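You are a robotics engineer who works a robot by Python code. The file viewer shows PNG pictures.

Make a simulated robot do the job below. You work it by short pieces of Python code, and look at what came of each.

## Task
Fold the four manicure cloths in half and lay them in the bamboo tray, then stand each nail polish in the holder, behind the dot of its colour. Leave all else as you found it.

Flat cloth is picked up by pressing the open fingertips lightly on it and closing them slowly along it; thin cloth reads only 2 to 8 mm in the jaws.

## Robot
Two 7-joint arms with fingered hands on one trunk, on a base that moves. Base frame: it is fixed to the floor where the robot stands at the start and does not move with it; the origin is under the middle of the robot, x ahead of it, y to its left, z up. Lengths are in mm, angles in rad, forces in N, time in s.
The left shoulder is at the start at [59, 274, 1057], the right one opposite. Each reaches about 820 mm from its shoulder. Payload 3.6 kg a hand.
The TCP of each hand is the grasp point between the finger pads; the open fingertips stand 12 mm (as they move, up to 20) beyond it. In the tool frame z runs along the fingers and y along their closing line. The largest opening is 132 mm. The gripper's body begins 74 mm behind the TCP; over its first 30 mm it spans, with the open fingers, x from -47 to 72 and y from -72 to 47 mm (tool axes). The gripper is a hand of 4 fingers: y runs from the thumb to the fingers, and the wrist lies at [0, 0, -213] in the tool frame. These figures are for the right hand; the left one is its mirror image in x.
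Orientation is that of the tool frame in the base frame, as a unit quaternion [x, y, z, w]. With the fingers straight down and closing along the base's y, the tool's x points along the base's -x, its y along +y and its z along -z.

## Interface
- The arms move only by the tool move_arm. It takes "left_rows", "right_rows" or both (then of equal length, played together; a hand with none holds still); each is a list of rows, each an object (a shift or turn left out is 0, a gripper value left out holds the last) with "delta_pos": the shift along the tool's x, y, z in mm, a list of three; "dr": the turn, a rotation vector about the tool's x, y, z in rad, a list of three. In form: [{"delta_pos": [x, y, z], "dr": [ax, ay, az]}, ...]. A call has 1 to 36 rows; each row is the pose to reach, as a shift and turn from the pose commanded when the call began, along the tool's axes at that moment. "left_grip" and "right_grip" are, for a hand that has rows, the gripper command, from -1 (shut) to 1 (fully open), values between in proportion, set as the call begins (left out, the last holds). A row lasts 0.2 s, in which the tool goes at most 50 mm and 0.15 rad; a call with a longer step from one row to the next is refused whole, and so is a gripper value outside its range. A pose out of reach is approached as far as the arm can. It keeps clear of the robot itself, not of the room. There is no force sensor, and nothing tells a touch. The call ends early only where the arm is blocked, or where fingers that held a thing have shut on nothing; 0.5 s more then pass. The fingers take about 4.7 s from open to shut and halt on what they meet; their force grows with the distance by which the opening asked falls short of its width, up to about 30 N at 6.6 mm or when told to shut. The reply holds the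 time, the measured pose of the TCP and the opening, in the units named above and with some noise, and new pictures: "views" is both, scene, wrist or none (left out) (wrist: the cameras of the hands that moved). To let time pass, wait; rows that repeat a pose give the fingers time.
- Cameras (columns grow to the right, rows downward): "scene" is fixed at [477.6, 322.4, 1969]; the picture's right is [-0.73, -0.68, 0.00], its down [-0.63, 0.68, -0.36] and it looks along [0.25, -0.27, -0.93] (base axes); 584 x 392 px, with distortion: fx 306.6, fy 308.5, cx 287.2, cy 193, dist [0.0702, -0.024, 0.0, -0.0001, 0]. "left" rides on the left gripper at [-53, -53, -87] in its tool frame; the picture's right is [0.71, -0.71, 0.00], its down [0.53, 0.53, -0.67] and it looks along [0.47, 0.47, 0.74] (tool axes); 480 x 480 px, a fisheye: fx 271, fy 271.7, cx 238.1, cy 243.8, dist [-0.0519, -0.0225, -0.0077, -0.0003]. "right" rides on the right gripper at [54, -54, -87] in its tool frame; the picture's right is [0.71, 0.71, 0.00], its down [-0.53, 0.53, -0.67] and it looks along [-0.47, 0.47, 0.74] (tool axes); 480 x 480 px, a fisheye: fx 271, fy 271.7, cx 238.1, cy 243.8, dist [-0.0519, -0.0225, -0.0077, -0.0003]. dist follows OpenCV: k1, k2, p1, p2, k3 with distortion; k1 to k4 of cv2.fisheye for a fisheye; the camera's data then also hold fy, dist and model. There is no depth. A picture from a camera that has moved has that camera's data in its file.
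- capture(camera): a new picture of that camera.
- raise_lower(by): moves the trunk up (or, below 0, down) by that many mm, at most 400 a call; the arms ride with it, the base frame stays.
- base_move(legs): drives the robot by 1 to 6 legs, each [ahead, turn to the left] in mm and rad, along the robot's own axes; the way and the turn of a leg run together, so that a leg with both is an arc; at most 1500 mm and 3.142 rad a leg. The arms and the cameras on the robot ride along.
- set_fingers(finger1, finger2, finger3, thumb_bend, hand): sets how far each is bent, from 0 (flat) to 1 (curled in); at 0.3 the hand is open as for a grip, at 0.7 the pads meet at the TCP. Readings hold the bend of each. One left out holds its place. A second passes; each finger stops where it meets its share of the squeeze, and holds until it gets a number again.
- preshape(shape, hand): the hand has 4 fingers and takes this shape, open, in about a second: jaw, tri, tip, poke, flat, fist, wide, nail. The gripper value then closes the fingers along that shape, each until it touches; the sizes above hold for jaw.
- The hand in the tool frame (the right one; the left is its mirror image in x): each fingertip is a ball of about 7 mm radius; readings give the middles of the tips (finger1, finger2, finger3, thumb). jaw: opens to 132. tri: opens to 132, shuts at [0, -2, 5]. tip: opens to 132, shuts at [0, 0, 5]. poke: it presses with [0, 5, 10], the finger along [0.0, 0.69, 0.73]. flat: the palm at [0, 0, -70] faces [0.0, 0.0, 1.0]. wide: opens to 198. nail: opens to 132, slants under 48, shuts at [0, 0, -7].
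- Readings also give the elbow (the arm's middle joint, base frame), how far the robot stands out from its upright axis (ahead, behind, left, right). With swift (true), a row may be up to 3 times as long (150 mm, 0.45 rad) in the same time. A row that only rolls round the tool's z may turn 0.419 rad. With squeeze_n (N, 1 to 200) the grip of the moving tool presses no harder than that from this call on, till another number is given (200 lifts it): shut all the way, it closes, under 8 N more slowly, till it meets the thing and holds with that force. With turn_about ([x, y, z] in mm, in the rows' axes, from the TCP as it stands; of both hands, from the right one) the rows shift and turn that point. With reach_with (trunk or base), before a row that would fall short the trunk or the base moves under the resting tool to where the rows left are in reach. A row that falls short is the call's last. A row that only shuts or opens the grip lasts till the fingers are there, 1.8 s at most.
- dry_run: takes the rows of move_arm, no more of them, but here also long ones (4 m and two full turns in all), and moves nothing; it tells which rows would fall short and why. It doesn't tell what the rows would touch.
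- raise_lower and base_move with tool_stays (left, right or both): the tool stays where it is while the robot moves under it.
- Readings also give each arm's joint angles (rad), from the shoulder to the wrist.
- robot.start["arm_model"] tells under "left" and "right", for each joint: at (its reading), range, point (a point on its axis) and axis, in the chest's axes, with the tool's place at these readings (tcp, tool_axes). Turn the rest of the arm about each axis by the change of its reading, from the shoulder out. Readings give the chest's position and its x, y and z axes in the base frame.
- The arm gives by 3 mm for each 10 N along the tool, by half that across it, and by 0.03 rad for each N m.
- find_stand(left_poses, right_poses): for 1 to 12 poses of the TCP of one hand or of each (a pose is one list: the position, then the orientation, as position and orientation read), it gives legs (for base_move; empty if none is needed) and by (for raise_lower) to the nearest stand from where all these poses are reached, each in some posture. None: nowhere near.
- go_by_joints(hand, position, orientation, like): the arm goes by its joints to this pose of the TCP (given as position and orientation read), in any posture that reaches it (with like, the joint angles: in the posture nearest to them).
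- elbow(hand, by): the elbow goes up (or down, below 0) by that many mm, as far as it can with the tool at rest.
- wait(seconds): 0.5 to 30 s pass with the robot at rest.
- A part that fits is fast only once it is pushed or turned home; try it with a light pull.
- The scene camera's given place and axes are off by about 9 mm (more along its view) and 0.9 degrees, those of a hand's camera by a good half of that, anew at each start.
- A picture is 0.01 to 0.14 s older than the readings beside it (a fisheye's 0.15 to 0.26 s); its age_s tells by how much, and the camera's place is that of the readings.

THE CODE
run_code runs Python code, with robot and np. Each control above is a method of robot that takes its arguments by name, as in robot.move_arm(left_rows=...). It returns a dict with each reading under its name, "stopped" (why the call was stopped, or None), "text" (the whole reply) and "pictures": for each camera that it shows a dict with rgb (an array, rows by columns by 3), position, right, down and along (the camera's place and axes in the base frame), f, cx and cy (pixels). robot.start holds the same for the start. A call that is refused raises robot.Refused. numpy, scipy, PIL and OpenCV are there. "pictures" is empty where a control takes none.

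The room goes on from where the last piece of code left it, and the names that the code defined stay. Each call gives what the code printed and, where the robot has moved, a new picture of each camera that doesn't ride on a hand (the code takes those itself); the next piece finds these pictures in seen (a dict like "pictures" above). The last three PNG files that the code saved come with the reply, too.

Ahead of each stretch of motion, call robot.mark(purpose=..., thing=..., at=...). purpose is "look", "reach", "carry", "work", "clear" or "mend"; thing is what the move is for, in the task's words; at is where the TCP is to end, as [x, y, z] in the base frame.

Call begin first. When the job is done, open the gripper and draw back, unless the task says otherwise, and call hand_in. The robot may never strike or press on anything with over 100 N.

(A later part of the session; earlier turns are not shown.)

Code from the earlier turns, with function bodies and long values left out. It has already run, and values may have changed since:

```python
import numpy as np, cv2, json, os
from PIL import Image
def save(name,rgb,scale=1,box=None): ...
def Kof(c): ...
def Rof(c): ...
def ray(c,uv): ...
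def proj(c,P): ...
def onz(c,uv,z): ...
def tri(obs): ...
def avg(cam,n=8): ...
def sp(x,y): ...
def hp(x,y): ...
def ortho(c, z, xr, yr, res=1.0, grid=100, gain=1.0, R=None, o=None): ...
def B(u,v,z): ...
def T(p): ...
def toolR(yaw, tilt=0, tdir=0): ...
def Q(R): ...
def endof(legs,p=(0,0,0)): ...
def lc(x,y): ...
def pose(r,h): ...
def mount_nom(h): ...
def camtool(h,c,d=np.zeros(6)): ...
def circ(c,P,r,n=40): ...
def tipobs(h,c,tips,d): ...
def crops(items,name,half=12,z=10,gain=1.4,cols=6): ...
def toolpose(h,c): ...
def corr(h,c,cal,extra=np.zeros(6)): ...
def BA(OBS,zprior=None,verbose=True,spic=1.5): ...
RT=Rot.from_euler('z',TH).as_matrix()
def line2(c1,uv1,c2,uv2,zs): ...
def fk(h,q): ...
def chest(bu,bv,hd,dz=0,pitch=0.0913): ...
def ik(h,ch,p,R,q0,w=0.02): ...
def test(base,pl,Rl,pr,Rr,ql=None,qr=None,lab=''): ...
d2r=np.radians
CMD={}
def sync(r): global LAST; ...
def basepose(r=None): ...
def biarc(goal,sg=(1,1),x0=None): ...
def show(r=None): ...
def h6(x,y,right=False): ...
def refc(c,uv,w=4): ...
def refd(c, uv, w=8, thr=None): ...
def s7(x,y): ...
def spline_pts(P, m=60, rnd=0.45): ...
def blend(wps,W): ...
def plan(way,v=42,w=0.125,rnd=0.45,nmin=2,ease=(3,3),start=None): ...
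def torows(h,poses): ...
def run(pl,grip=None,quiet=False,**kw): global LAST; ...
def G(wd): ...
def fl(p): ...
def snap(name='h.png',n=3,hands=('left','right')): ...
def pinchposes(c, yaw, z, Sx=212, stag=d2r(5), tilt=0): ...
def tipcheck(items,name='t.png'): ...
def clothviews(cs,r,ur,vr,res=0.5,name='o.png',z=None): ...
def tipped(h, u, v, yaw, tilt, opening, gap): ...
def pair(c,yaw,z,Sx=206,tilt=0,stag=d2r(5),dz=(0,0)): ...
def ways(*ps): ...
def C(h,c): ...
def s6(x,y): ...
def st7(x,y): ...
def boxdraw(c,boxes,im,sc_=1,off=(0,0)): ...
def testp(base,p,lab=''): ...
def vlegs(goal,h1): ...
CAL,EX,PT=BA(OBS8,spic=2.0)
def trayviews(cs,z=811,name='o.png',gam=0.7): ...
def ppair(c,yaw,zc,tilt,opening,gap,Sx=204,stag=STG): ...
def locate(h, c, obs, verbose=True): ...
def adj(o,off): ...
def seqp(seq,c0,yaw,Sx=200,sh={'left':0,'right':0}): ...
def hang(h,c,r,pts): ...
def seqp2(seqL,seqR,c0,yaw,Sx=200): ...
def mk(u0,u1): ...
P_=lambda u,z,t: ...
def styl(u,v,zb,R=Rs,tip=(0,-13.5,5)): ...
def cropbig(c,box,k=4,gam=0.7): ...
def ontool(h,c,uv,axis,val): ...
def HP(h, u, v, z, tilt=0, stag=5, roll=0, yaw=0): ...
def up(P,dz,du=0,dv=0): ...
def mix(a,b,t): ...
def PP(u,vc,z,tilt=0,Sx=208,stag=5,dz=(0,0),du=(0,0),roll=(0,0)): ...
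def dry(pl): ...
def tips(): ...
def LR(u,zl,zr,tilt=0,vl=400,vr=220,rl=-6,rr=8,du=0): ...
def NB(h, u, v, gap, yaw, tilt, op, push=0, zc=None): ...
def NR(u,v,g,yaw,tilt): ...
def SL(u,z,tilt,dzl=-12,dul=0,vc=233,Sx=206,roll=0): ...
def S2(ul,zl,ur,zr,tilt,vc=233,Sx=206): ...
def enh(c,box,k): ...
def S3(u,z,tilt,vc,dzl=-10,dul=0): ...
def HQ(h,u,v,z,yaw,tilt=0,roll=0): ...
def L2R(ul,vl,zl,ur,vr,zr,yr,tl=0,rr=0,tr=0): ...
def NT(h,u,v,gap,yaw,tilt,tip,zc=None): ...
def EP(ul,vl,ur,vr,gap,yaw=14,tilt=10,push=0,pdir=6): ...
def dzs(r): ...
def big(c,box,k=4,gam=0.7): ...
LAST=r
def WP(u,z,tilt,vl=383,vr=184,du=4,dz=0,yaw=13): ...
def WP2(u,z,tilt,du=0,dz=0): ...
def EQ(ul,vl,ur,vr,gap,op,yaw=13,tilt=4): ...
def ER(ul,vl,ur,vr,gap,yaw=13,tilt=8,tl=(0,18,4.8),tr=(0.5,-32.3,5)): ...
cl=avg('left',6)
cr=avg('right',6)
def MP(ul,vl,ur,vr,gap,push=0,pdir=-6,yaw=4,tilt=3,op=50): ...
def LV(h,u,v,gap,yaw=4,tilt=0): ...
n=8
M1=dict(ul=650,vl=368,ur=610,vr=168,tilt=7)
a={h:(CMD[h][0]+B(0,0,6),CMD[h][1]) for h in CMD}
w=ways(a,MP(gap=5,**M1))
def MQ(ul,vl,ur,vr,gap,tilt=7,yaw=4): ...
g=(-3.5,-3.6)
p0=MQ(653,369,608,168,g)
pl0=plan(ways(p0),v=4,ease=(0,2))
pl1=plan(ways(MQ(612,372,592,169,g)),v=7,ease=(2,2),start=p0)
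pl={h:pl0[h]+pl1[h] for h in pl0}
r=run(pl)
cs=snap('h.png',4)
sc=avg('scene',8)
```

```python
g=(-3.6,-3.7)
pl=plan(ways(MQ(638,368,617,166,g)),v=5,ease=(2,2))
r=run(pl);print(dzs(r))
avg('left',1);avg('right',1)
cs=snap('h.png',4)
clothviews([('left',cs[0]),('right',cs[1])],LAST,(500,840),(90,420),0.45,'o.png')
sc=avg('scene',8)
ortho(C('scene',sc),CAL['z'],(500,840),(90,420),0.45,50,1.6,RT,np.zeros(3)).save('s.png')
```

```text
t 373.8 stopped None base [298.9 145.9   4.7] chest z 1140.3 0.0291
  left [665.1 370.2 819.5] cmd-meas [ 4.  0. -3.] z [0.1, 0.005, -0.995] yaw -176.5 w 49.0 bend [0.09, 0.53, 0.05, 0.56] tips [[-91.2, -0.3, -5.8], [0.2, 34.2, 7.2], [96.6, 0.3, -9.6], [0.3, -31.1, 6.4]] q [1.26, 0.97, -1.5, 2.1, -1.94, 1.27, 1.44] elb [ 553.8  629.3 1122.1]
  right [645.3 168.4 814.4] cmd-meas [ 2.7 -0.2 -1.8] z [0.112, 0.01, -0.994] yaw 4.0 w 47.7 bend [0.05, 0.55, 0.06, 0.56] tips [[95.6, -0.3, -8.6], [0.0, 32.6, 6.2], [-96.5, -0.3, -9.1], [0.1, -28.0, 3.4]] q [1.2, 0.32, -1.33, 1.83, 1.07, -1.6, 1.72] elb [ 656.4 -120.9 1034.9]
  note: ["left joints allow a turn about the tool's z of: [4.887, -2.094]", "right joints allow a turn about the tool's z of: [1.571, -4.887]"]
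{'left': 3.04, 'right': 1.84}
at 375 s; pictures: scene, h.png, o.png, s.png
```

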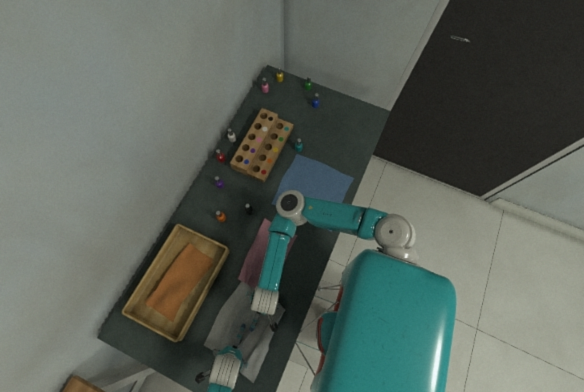

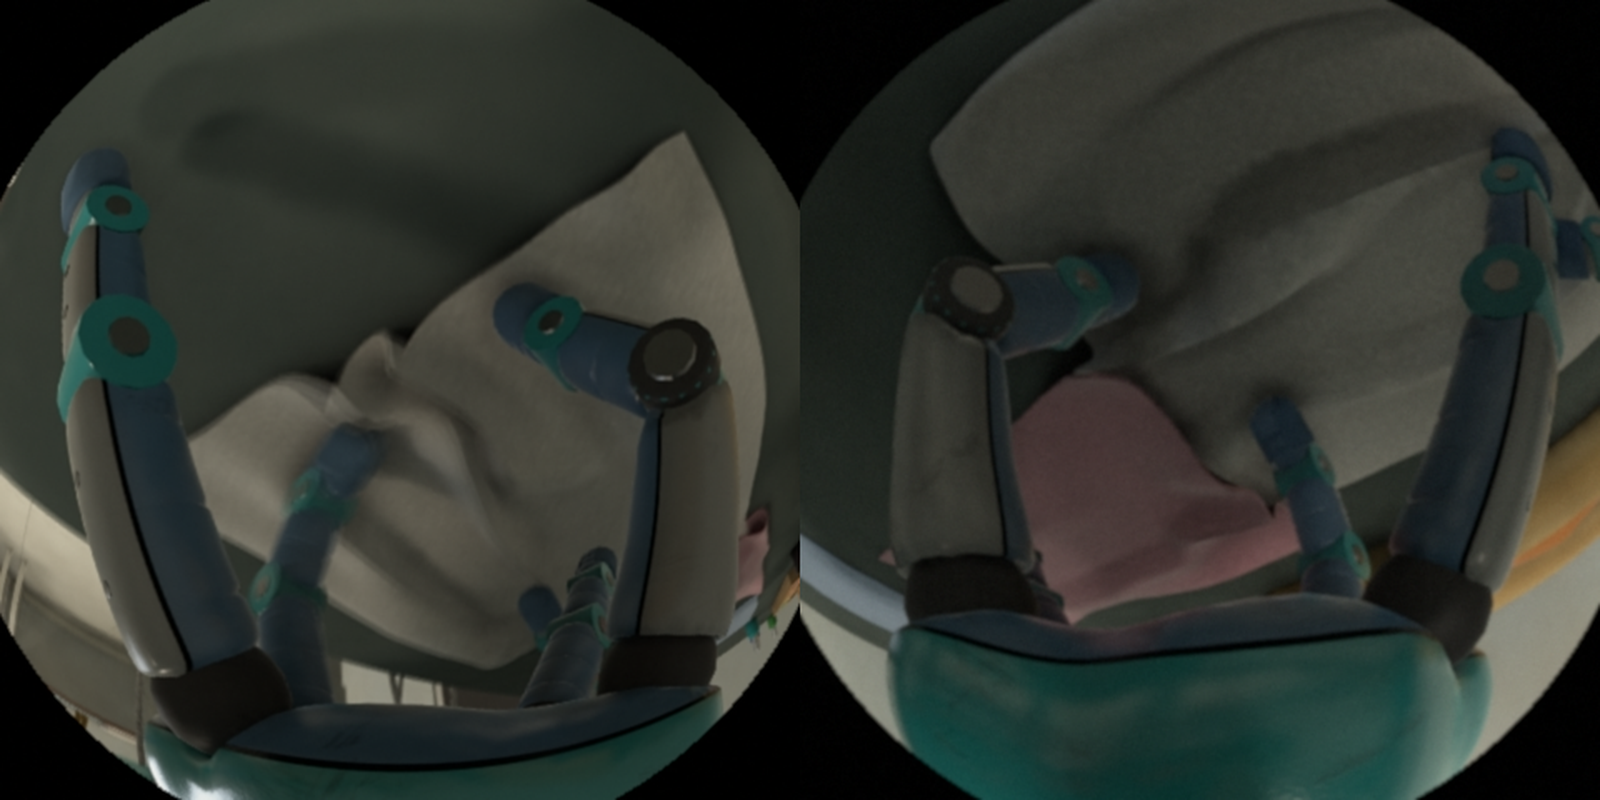

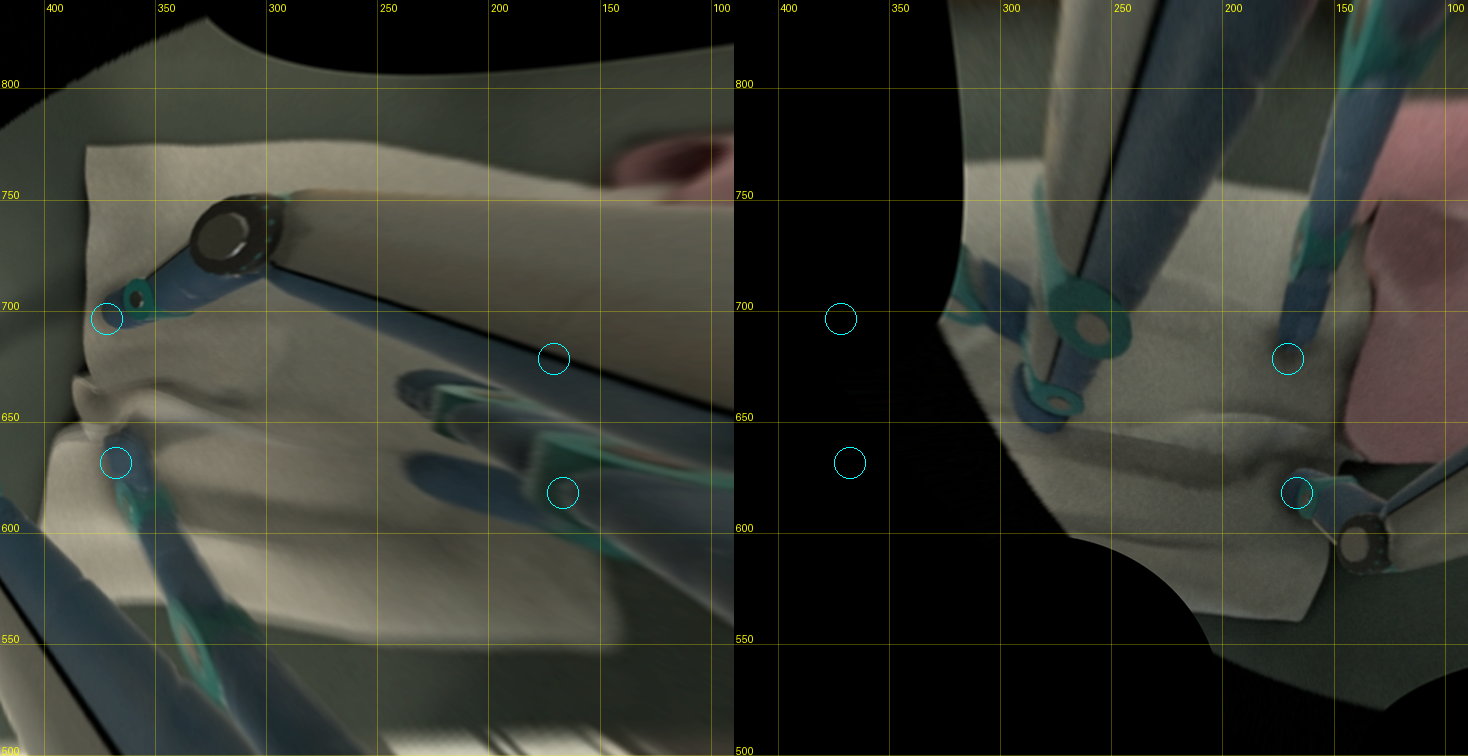

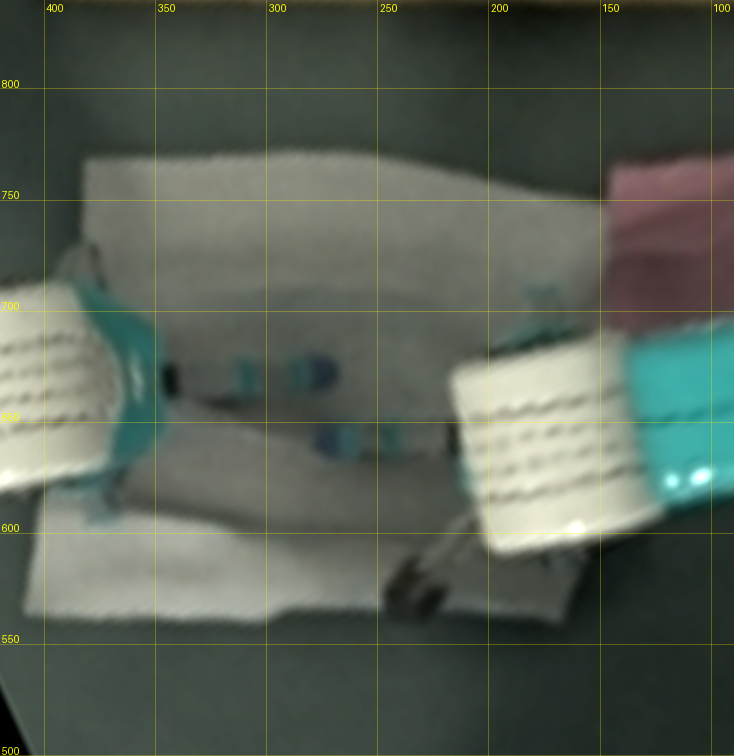

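```python
r=robot.capture(camera='left');LAST=r;show(r)
cl=avg('left',5);cr=avg('right',5)
Image.fromarray(np.hstack([big(cl,(120,120,360,360),3),big(cr,(130,100,370,340),3)])).save('c.png')
clothviews([('left',cl),('right',cr)],LAST,(540,800),(110,420),0.42,'o.png')
```

```text
Traceback (most recent call last):
  File "code175", line 1, in <module>
    r=robot.capture(camera='left');LAST=r;show(r)
                                          ~~~~^^^
  File "code12", line 18, in show
    b=basepose(r);print('t',r['time_s'],'stopped',r['stopped'],'base',np.array([b[0],b[1],np.degrees(b[2])]),'chest z',r['chest position'][2],r['chest axes'][2][0])
  File "code12", line 9, in basepose
    r=r or LAST;x,y,h=r['robot x, y, heading'];t=T([x,y,0]);return t[0],t[1],h-TH
                      ~^^^^^^^^^^^^^^^^^^^^^^^
KeyError: 'robot x, y, heading'
at 375 s; pictures: none, as the robot has not moved
```

```python
rc=LAST;print(rc['text'])
BASEKEYS={'robot x, y, heading':[243.0,227.1,0.38]}
LAST=dict(r);LAST.update(BASEKEYS)
cl=avg('left',5);cr=avg('right',5)
Image.fromarray(np.hstack([big(cl,(120,120,360,360),3),big(cr,(130,100,370,340),3)])).save('c.png')
try: clothviews([('left',cl),('right',cr)],rc,(540,800),(110,420),0.42,'o.png')
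except Exception as e: print(e)
```

```text
taken
'left_position'
at 375 s; pictures: c.png
```

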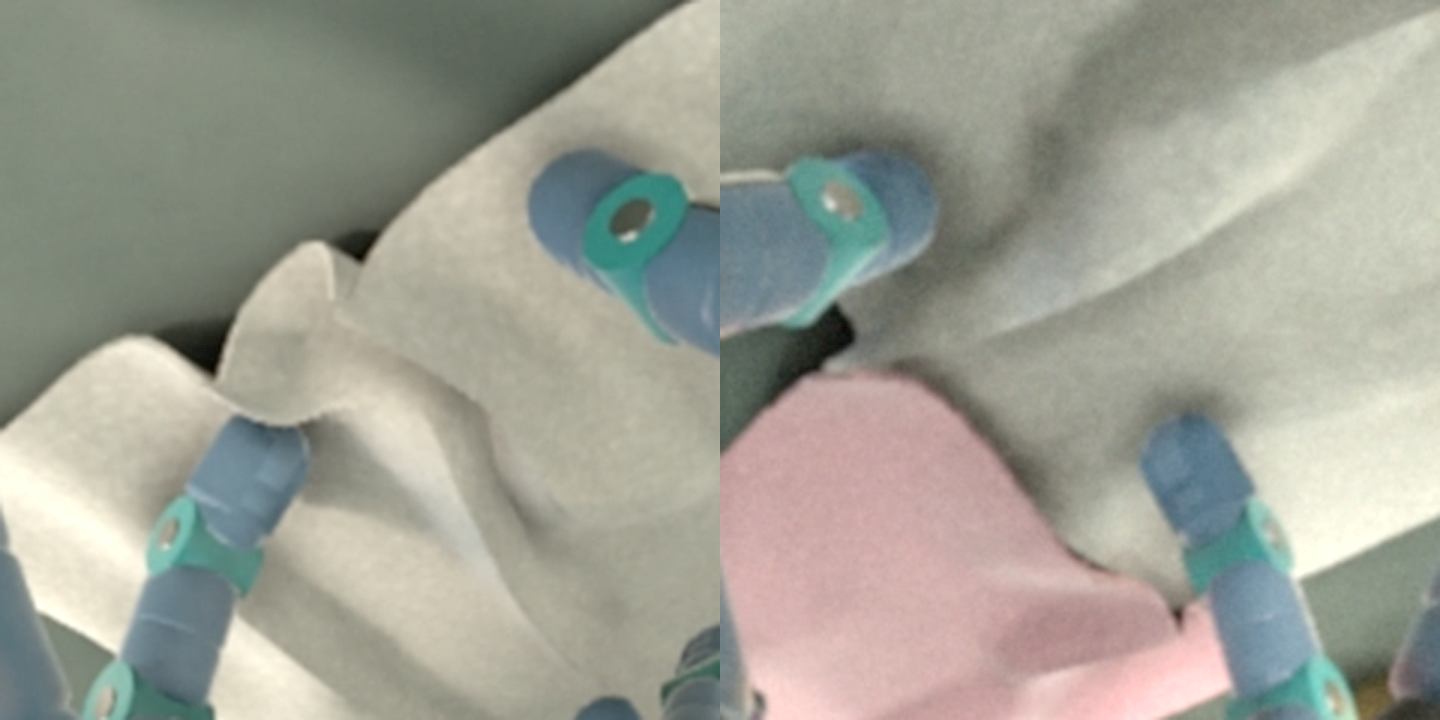

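```python
def closing(st,gaps,n=10,adv=7,t0=7,t1=2,yaw=4,r0=32):
    pl={'left':[],'right':[]}
    for k in range(1,n+1):
        f=min(1,k/9);rr=r0-(r0-7.5)*f
        for h,s in(('left',1),('right',-1)):
            u,v=st[h]
            pl[h].append(NT(h,u+adv*f*np.cos(d2r(yaw)),v+adv*f*np.sin(d2r(yaw)),gaps[h],yaw,t0+(t1-t0)*f,[0,s*rr,5.2]))
    return pl
pl=closing({'left':(639,368),'right':(620,166)},{'left':-0.1,'right':-1.6},adv=9)
robot.mark(purpose='reach',thing='white manicure cloth',at=pl['right'][-1][0].tolist())
r=run(pl,grip=-1,squeeze_n=12)
avg('left',1);avg('right',1)
cl=avg('left',4);cr=avg('right',4)
Image.fromarray(np.hstack([big(cl,(120,120,360,360),3),big(cr,(130,100,370,340),3)])).save('c.png')
clothviews([('left',cl),('right',cr)],LAST,(540,800),(110,420),0.42,'o.png')
```

```text
t 377.3 stopped None base [298.9 145.9   4.7] chest z 1140.5 0.0299
  left [654.6 369.6 817. ] cmd-meas [ 0.6 -0.5 -0.6] z [0.033, 0.003, -0.999] yaw -176.3 w 0.0 bend [0.11, 0.7, 0.1, 0.7] tips [[-90.2, 1.4, -5.1], [0.0, 4.5, 6.7], [92.1, 0.3, -4.5], [-0.6, -1.8, 4.4]] q [1.25, 0.96, -1.5, 2.09, -1.87, 1.28, 1.41] elb [ 554.5  628.  1120. ]
  right [636.8 167.5 814.9] cmd-meas [-0.5 -0.3 -3.6] z [0.031, 0.006, -1.0] yaw 4.0 w 0.0 bend [0.11, 0.68, 0.11, 0.7] tips [[91.1, 0.8, -4.5], [-0.1, 6.3, 8.4], [-90.6, 0.5, -5.8], [-0.5, -6.7, 7.3]] q [1.19, 0.33, -1.31, 1.81, 1.15, -1.59, 1.69] elb [ 657.3 -121.9 1034.9]
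  note: ["left joints allow a turn about the tool's z of: [4.538, -1.92]", "right joints allow a turn about the tool's z of: [1.571, -4.712]"]
at 378 s; pictures: scene, c.png, o.png
```

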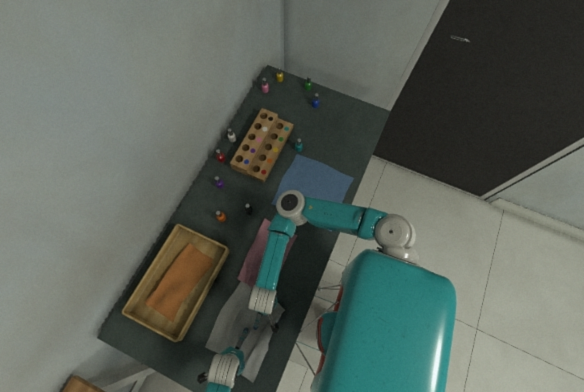

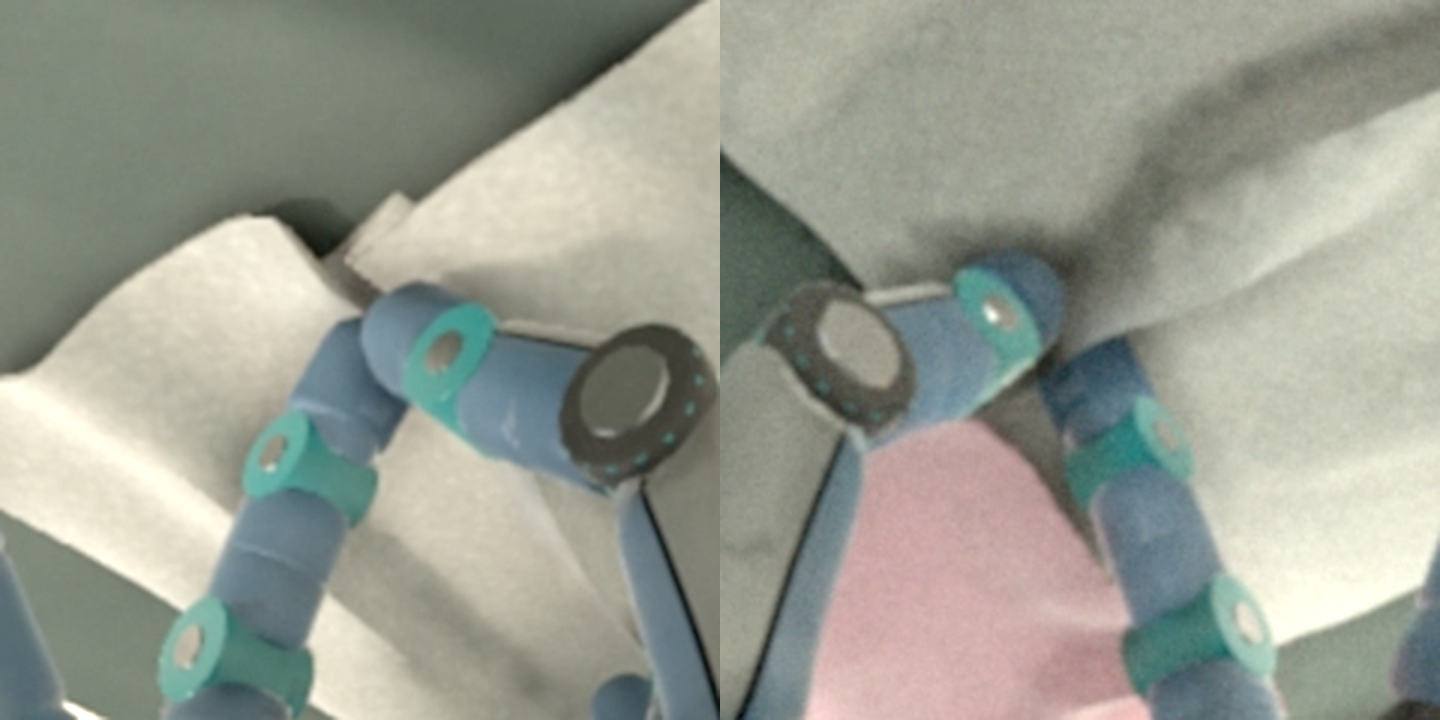

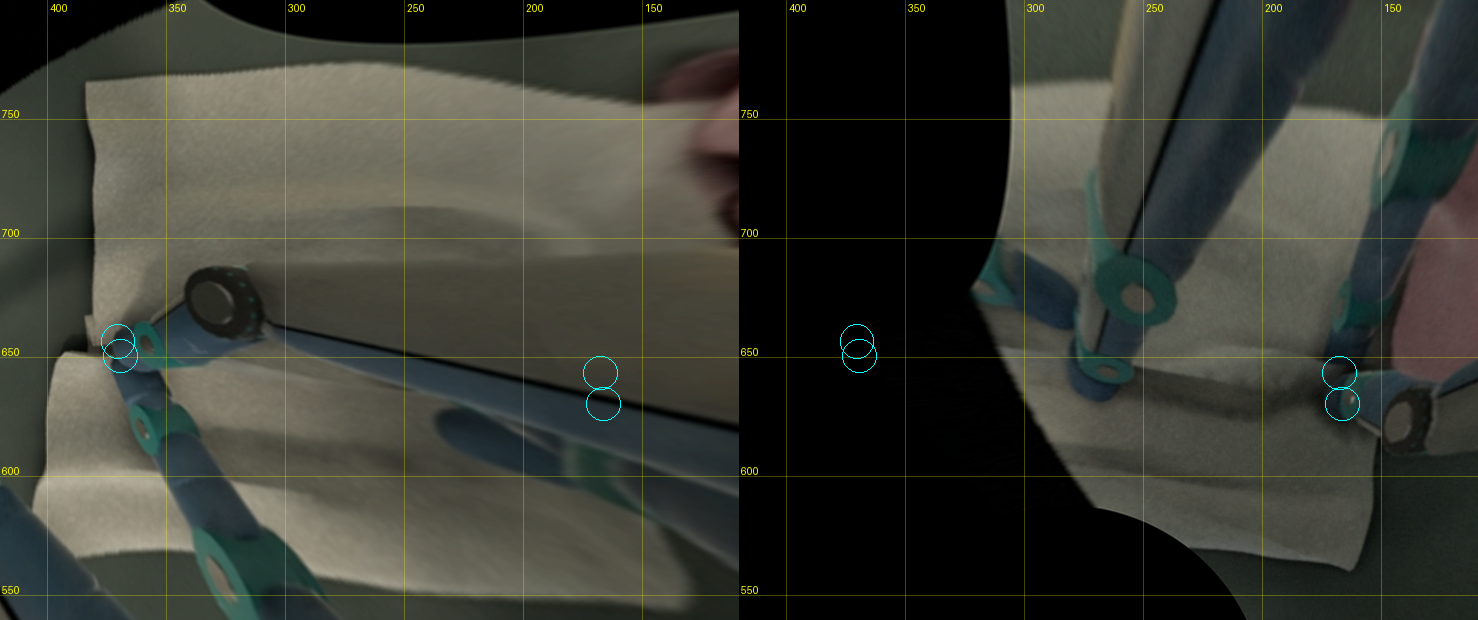

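```python
p={h:(CMD[h][0]+B(0,0,25),CMD[h][1]) for h in CMD}
robot.mark(purpose='work',thing='white manicure cloth',at=p['right'][0].tolist())
pl=plan(ways(p),v=8,ease=(2,1))
r=run(pl)
avg('left',1);avg('right',1)
cs=snap('h.png',3)
```

```text
t 378.9 stopped None base [298.9 145.9   4.7] chest z 1140.5 0.0301
  left [654.8 368.7 842. ] cmd-meas [ 0.5  0.4 -0.6] z [0.033, 0.003, -0.999] yaw -176.3 w 0.0 bend [0.27, 0.7, 0.22, 0.7] tips [[-76.4, 0.3, 3.9], [0.0, 4.5, 6.7], [80.4, 0.2, 1.2], [-0.6, -1.8, 4.4]] q [1.29, 0.99, -1.46, 2.12, -1.81, 1.32, 1.41] elb [ 554.5  631.1 1134.1]
  right [635.2 166.4 838. ] cmd-meas [ 1.1  0.8 -1.7] z [0.026, 0.006, -1.0] yaw 4.0 w 0.0 bend [0.24, 0.67, 0.27, 0.7] tips [[77.7, 0.4, 2.4], [-0.6, 7.4, 8.8], [-76.1, 0.1, 3.6], [-0.5, -3.6, 6.5]] q [1.22, 0.34, -1.27, 1.84, 1.2, -1.63, 1.7] elb [ 661.3 -122.4 1045. ]
  note: ["left joints allow a turn about the tool's z of: [4.363, -1.571]", "right joints allow a turn about the tool's z of: [1.396, -4.712]"]
at 379 s; pictures: scene, h.png
```

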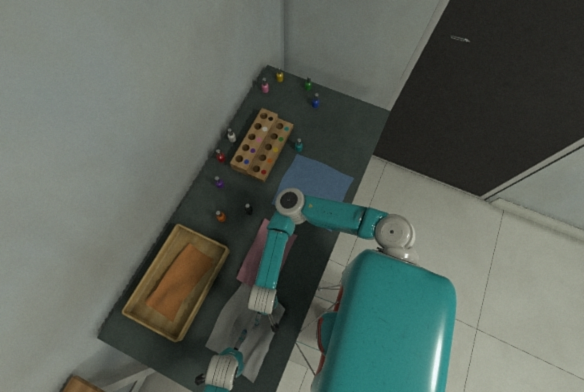

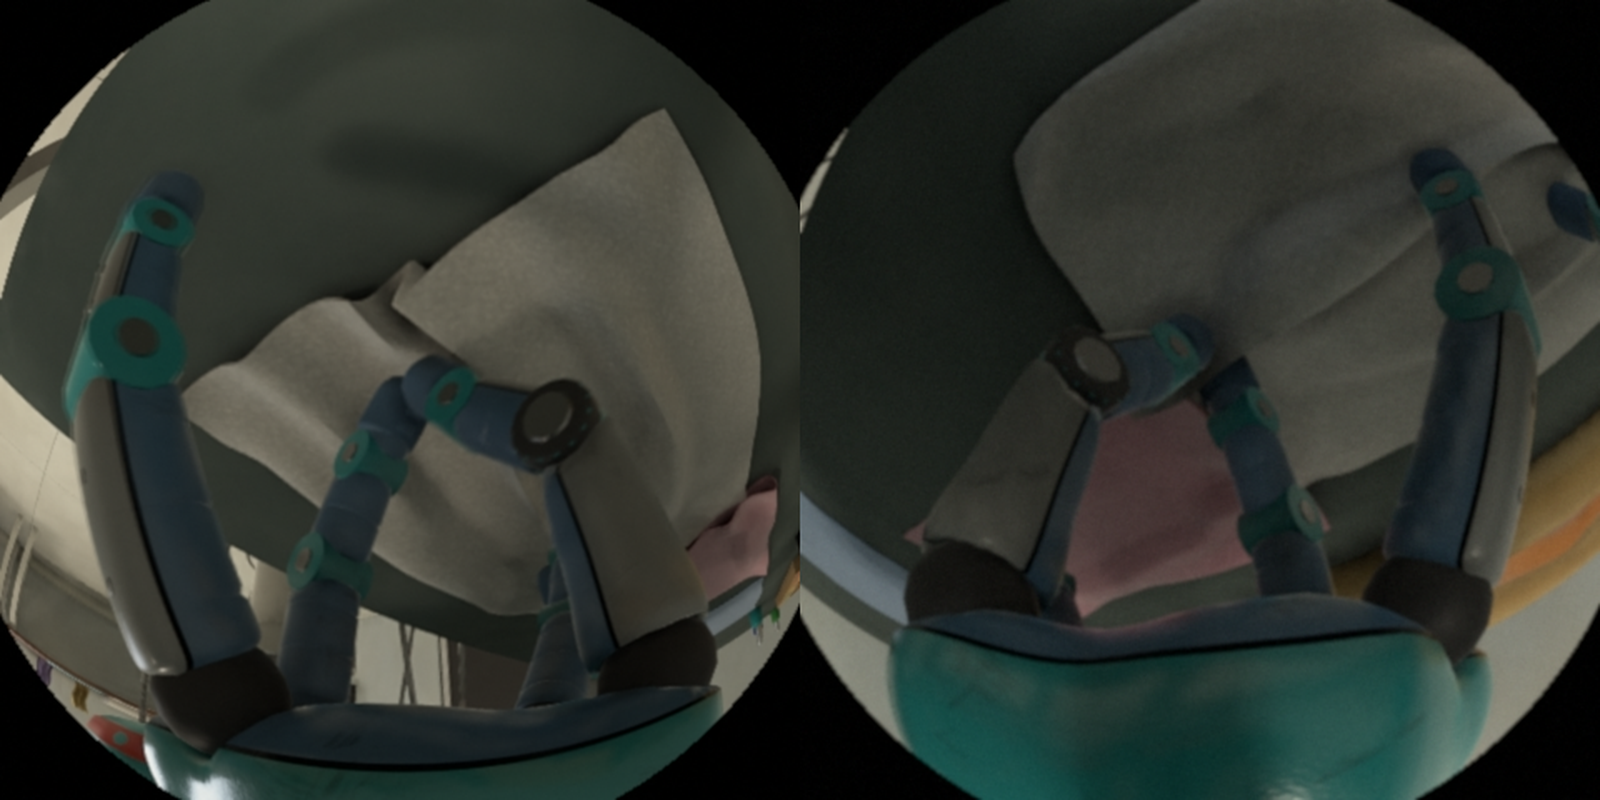

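```python
cl=avg('left',5);cr=avg('right',5)
Image.fromarray(big(cl,(100,50,420,330),4)).save('c.png')
clothviews([('left',cl)],LAST,(520,800),(200,430),0.3,'o.png')
sc=avg('scene',8)
ortho(C('scene',sc),CAL['z'],(500,840),(90,420),0.45,50,1.6,RT,np.zeros(3)).save('s.png')
```

```text
at 379 s; pictures: c.png, o.png, s.png
```

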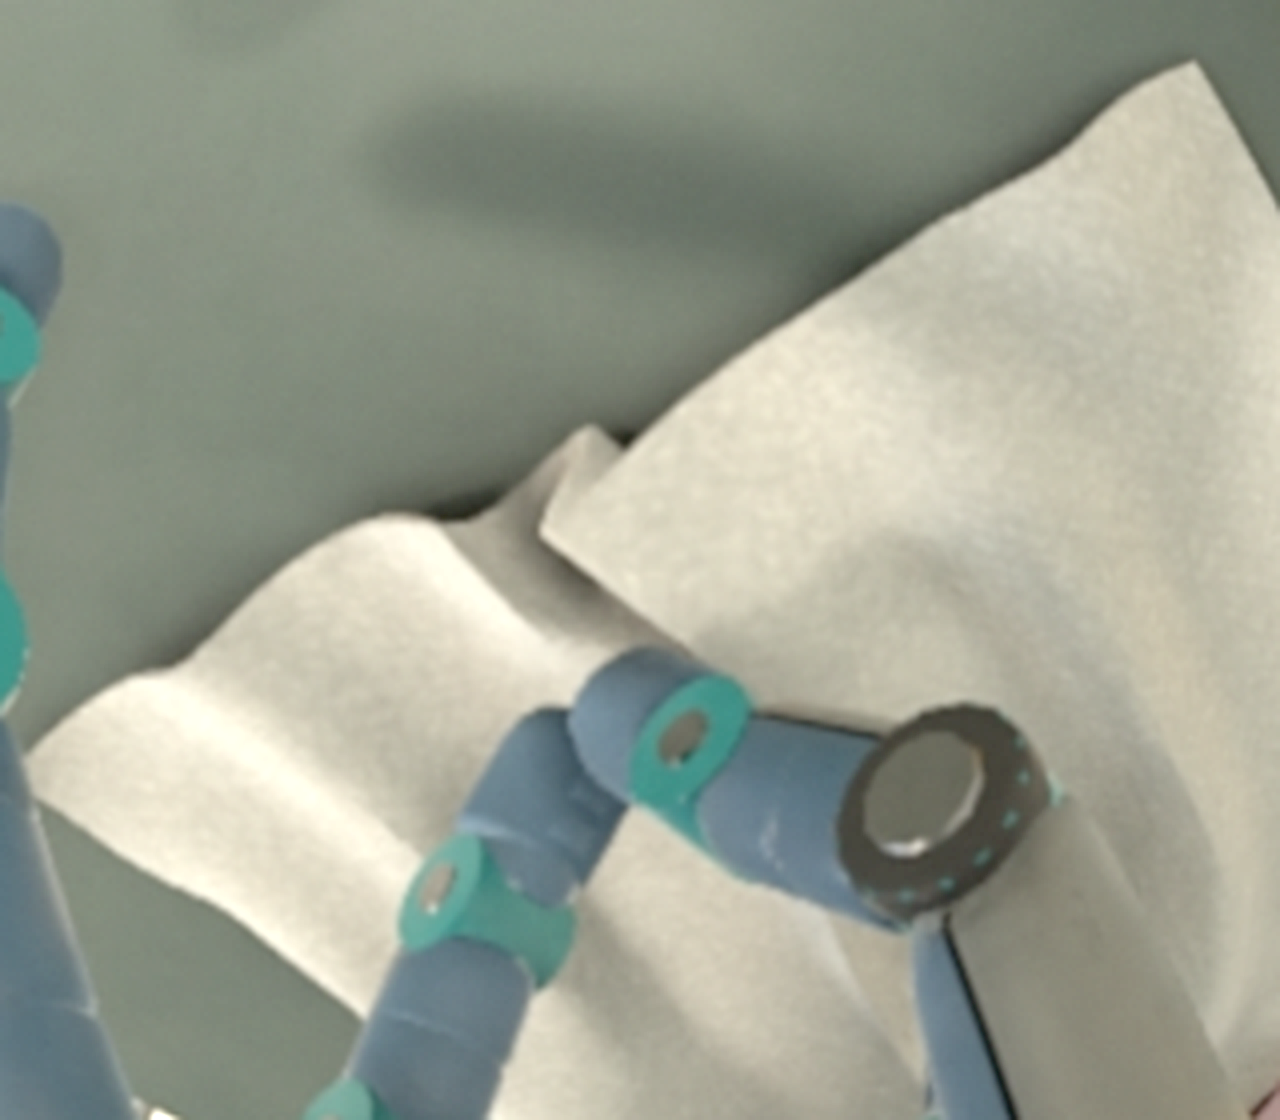

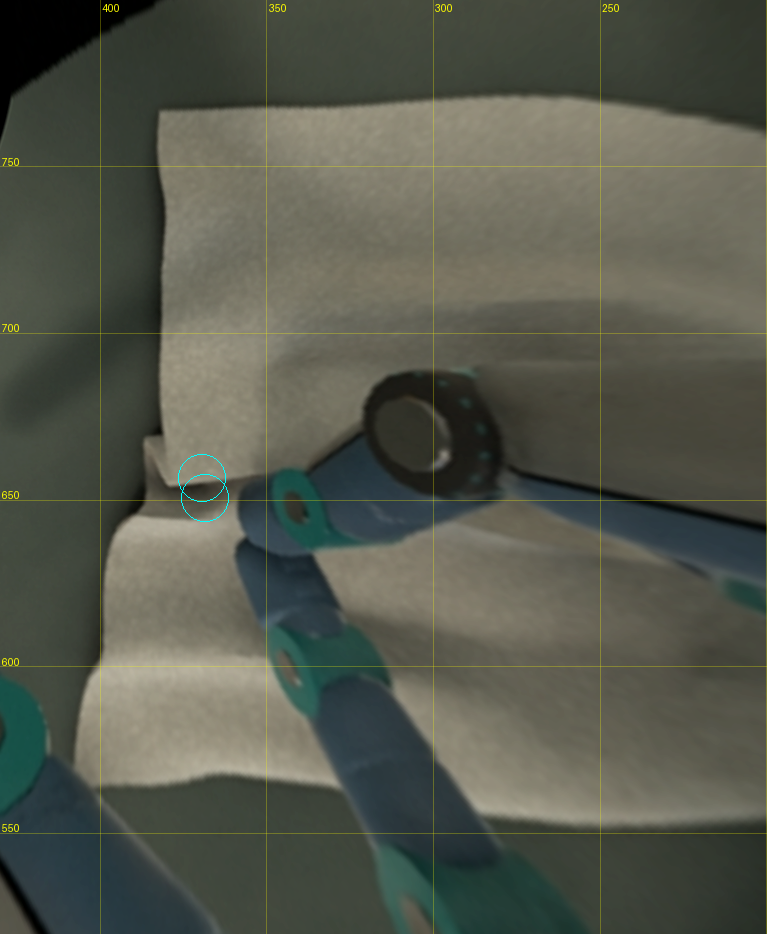

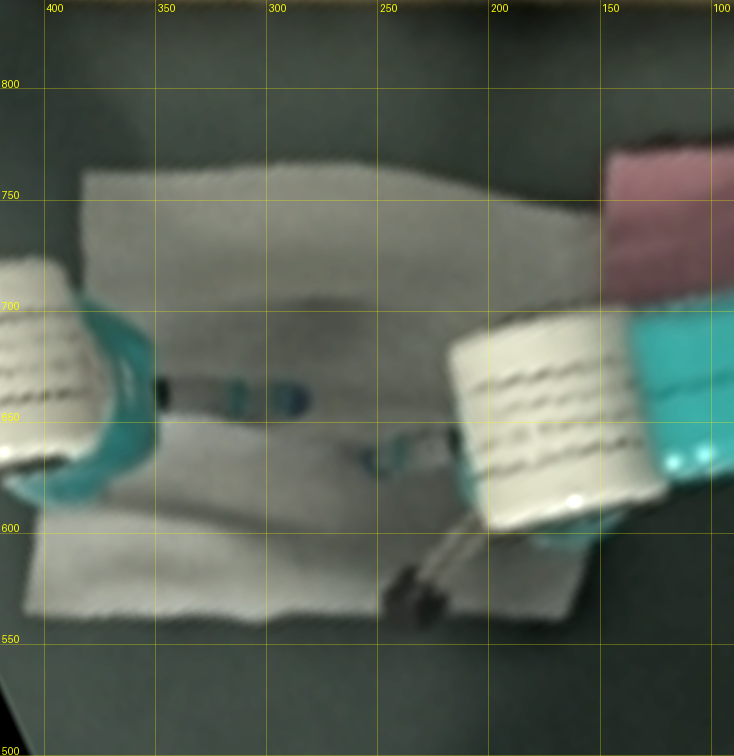

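```python
robot.mark(purpose='mend',thing='white manicure cloth',at=B(610,372,817).tolist())
r=robot.set_fingers(hand='left',thumb_bend=0.5,finger2=0.68,finger1=0.05,finger3=0.05);LAST=r
def L1(u,v,gap,tilt=10,yaw=2): return NT('left',u,v,gap,yaw,tilt,[0,10,5.3])
pl0=plan({'left':[L1(642,371,10),L1(640,371,-3.2)]},v=7,w=0.05,ease=(1,3))
pl1=plan({'left':[L1(597,376,-3.2)]},v=7,ease=(2,2),start={'left':L1(640,371,-3.2)})
pl={'left':pl0['left']+pl1['left']}
r=run(pl);print(dzs(r))
avg('left',1)
cl=avg('left',4)
Image.fromarray(big(cl,(100,50,460,360),3)).save('c.png')
clothviews([('left',cl)],LAST,(520,800),(200,430),0.3,'o.png')
sc=avg('scene',8)
ortho(C('scene',sc),CAL['z'],(500,840),(90,420),0.45,50,1.6,RT,np.zeros(3)).save('s.png')
```

```text
t 384.0 stopped None base [298.9 145.9   4.7] chest z 1140.3 0.0299
  left [605.3 376.9 815.2] cmd-meas [ 0.6 -0.6 -0.4] z [0.174, 0.003, -0.985] yaw -177.9 w 90.6 bend [0.05, 0.69, 0.05, 0.5] tips [[-97.5, 0.9, -10.3], [0.9, 8.4, 5.0], [97.2, -0.1, -10.1], [0.1, -38.9, 5.8]] q [1.18, 1.04, -1.55, 2.37, -2.16, 1.31, 1.62] elb [ 532.1  650.7 1113. ]
  right [635.2 166.4 837.7] cmd-meas [ 1.1  0.8 -1.4] z [0.026, 0.006, -1.0] yaw 4.0 w 0.0 bend [0.28, 0.66, 0.27, 0.7] tips [[75.0, 0.4, 4.1], [-0.6, 7.4, 8.8], [-76.1, 0.1, 3.6], [0.5, -2.1, 6.2]] q [1.22, 0.34, -1.27, 1.84, 1.2, -1.63, 1.7] elb [ 661.3 -122.4 1045. ]
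  note: ["left joints allow a turn about the tool's z of: [5.411, -1.92]"]
{'left': 0.44, 'right': 1.44}
at 384 s; pictures: scene, c.png, o.png, s.png
```

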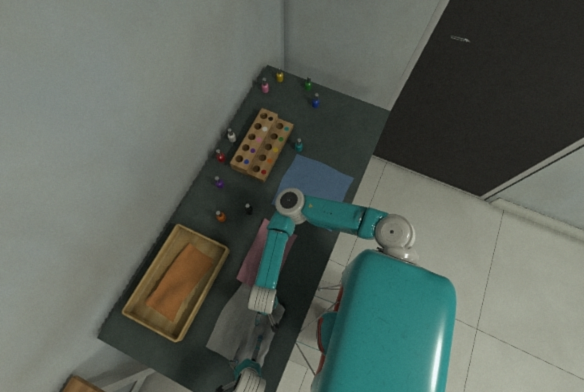

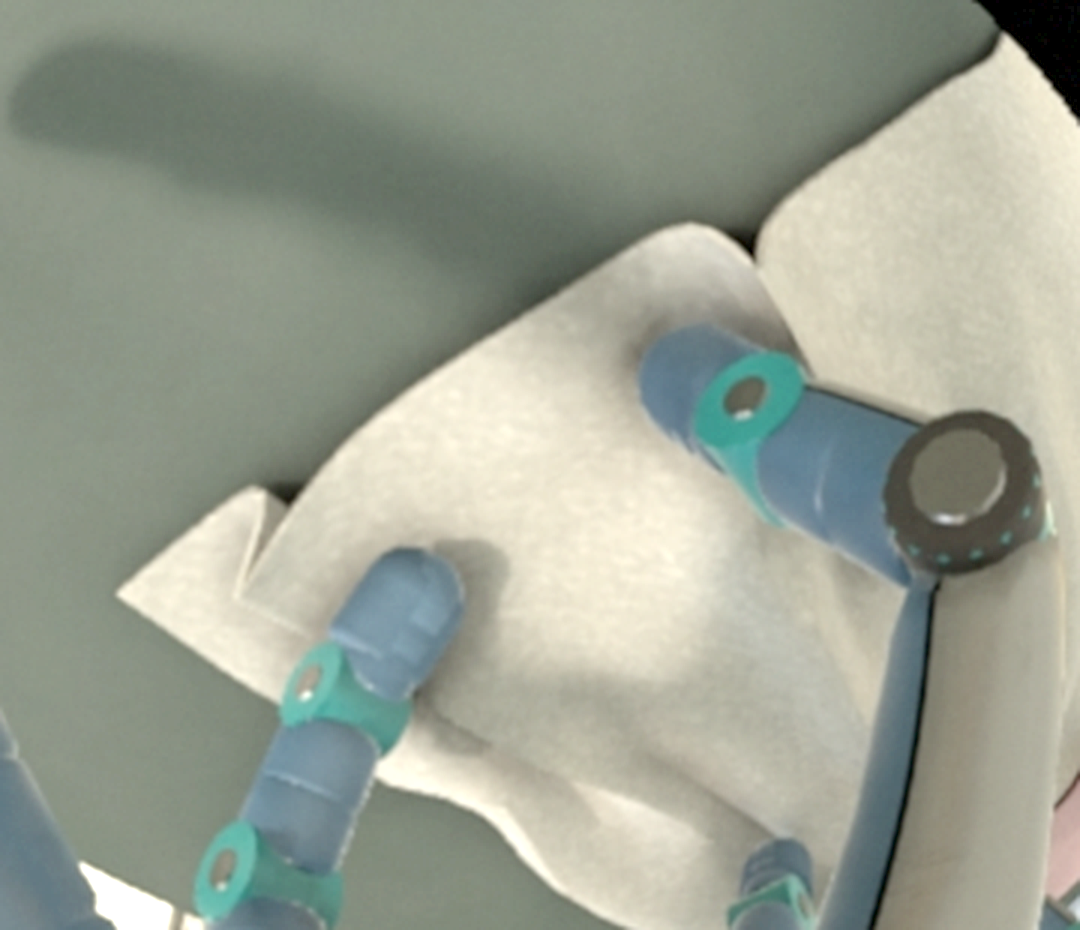

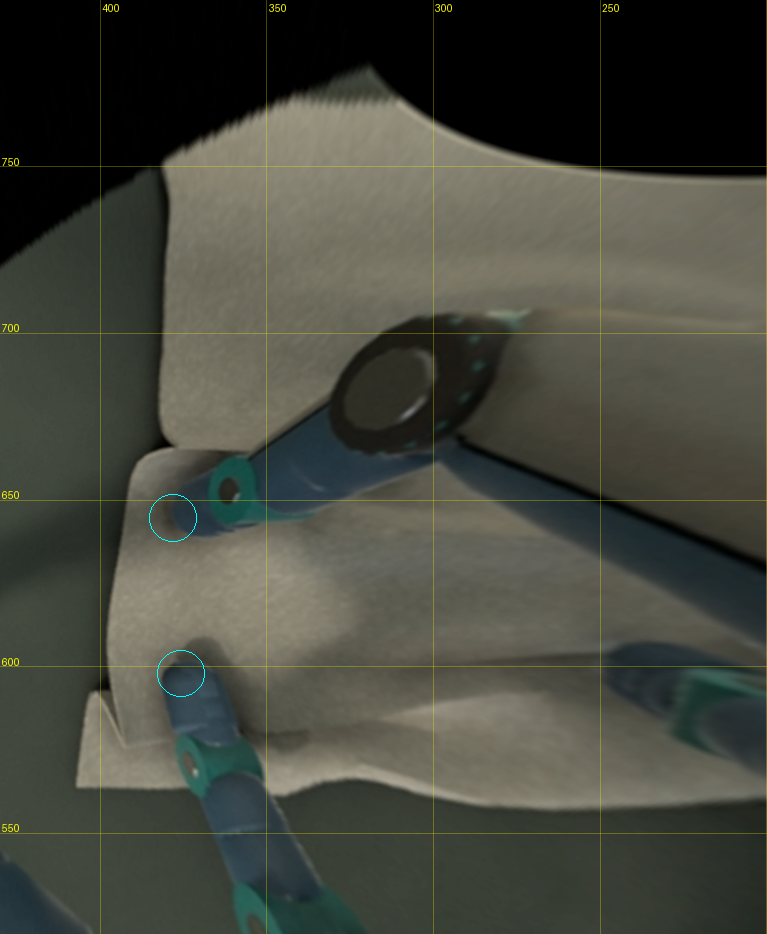

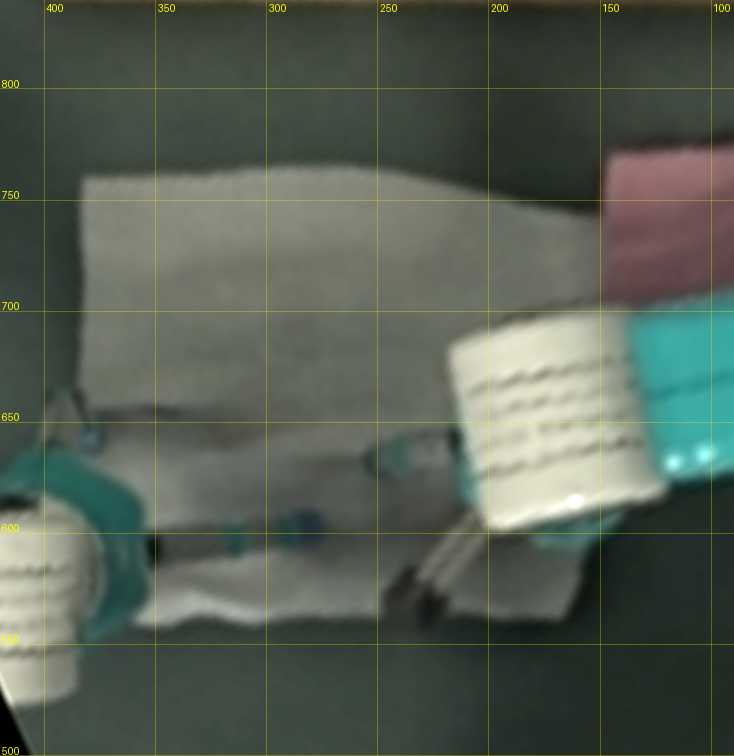

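```python
pl0=plan({'left':[L1(600,376,6),L1(627,370,6),L1(629,369,-3.8)]},v=9,w=0.05,ease=(1,3),rnd=0.3)
pl1=plan({'left':[L1(652,366,-3.8)]},v=5,ease=(2,2),start={'left':L1(629,369,-3.8)})
pl={'left':pl0['left']+pl1['left']}
r=run(pl);print(dzs(r))
avg('left',2)
cl=avg('left',4)
Image.fromarray(big(cl,(100,50,460,360),3)).save('c.png')
clothviews([('left',cl)],LAST,(520,800),(200,430),0.3,'o.png')
```

```text
t 386.8 stopped None base [298.9 145.9   4.7] chest z 1140.2 0.0291
  left [657.9 366.  816.9] cmd-meas [ 3.   0.3 -2.7] z [0.167, 0.005, -0.986] yaw -178.1 w 90.6 bend [0.05, 0.67, 0.05, 0.5] tips [[-97.5, 0.9, -10.3], [-0.5, 11.8, 4.9], [97.2, -0.1, -10.1], [0.1, -38.9, 5.8]] q [1.24, 0.97, -1.52, 2.17, -2.05, 1.27, 1.5] elb [ 552.2  630.8 1118.1]
  right [634.7 166.6 838.1] cmd-meas [ 1.6  0.5 -1.8] z [0.026, 0.006, -1.0] yaw 4.0 w 0.0 bend [0.28, 0.66, 0.27, 0.7] tips [[75.0, 0.4, 4.1], [-0.6, 7.4, 8.8], [-76.1, 0.1, 3.6], [0.5, -2.1, 6.2]] q [1.22, 0.34, -1.27, 1.84, 1.2, -1.63, 1.7] elb [ 661.3 -122.4 1045. ]
  note: ["left joints allow a turn about the tool's z of: [5.061, -2.094]"]
{'left': 2.74, 'right': 1.84}
at 387 s; pictures: scene, c.png, o.png
```

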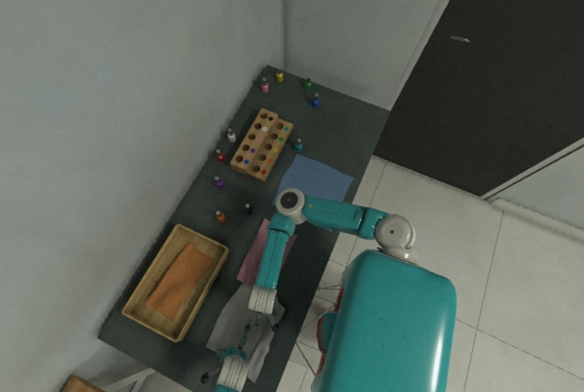

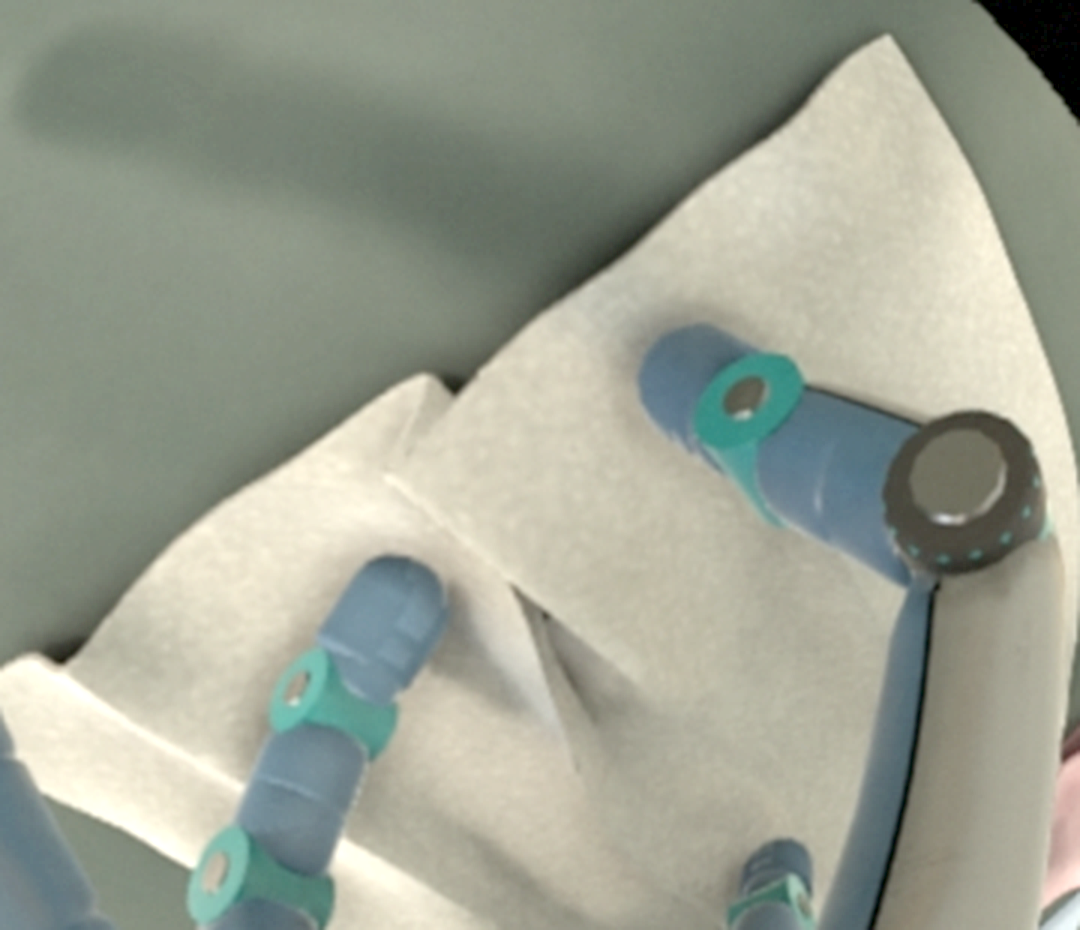

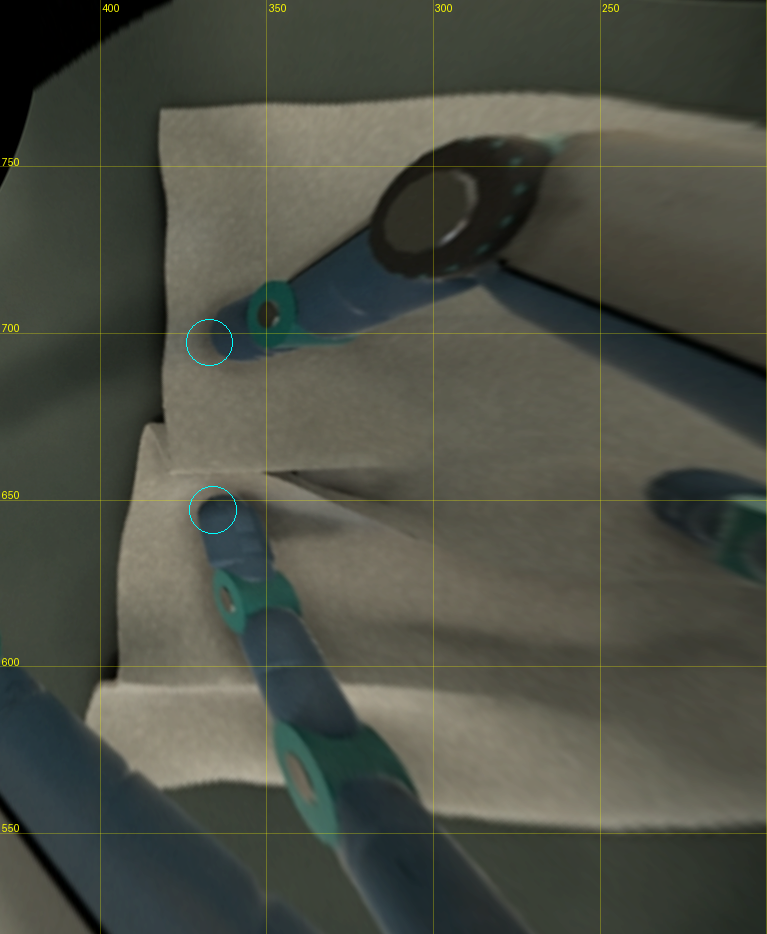

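```python
pl=plan({'left':[L1(645,367,-4.0),L1(606,372,-4.6)]},v=7,ease=(2,2))
r=run(pl);print(dzs(r))
avg('left',2)
cl=avg('left',4)
Image.fromarray(big(cl,(100,50,460,360),3)).save('c.png')
clothviews([('left',cl)],LAST,(520,800),(200,430),0.3,'o.png')
sc=avg('scene',8)
ortho(C('scene',sc),CAL['z'],(500,840),(90,420),0.45,50,1.6,RT,np.zeros(3)).save('s.png')
```

```text
t 388.7 stopped None base [298.9 145.9   4.7] chest z 1140.2 0.0298
  left [614.5 372.5 814.1] cmd-meas [ 0.4 -0.2 -0.7] z [0.174, 0.005, -0.985] yaw -178.0 w 90.6 bend [0.05, 0.71, 0.05, 0.5] tips [[-97.5, 0.9, -10.3], [0.6, 6.9, 4.0], [97.2, -0.1, -10.1], [0.1, -38.9, 5.8]] q [1.19, 1.02, -1.54, 2.33, -2.15, 1.31, 1.61] elb [ 537.7  644.7 1111.1]
  right [635.2 166.8 837.9] cmd-meas [ 1.1  0.4 -1.6] z [0.026, 0.006, -1.0] yaw 4.0 w 0.0 bend [0.28, 0.66, 0.27, 0.7] tips [[75.0, 0.4, 4.1], [-0.6, 7.4, 8.8], [-76.1, 0.1, 3.6], [0.5, -2.1, 6.2]] q [1.22, 0.34, -1.27, 1.84, 1.2, -1.63, 1.7] elb [ 661.3 -122.4 1045. ]
  note: ["left joints allow a turn about the tool's z of: [5.411, -1.92]"]
{'left': 0.74, 'right': 1.64}
at 389 s; pictures: scene, c.png, o.png, s.png
```

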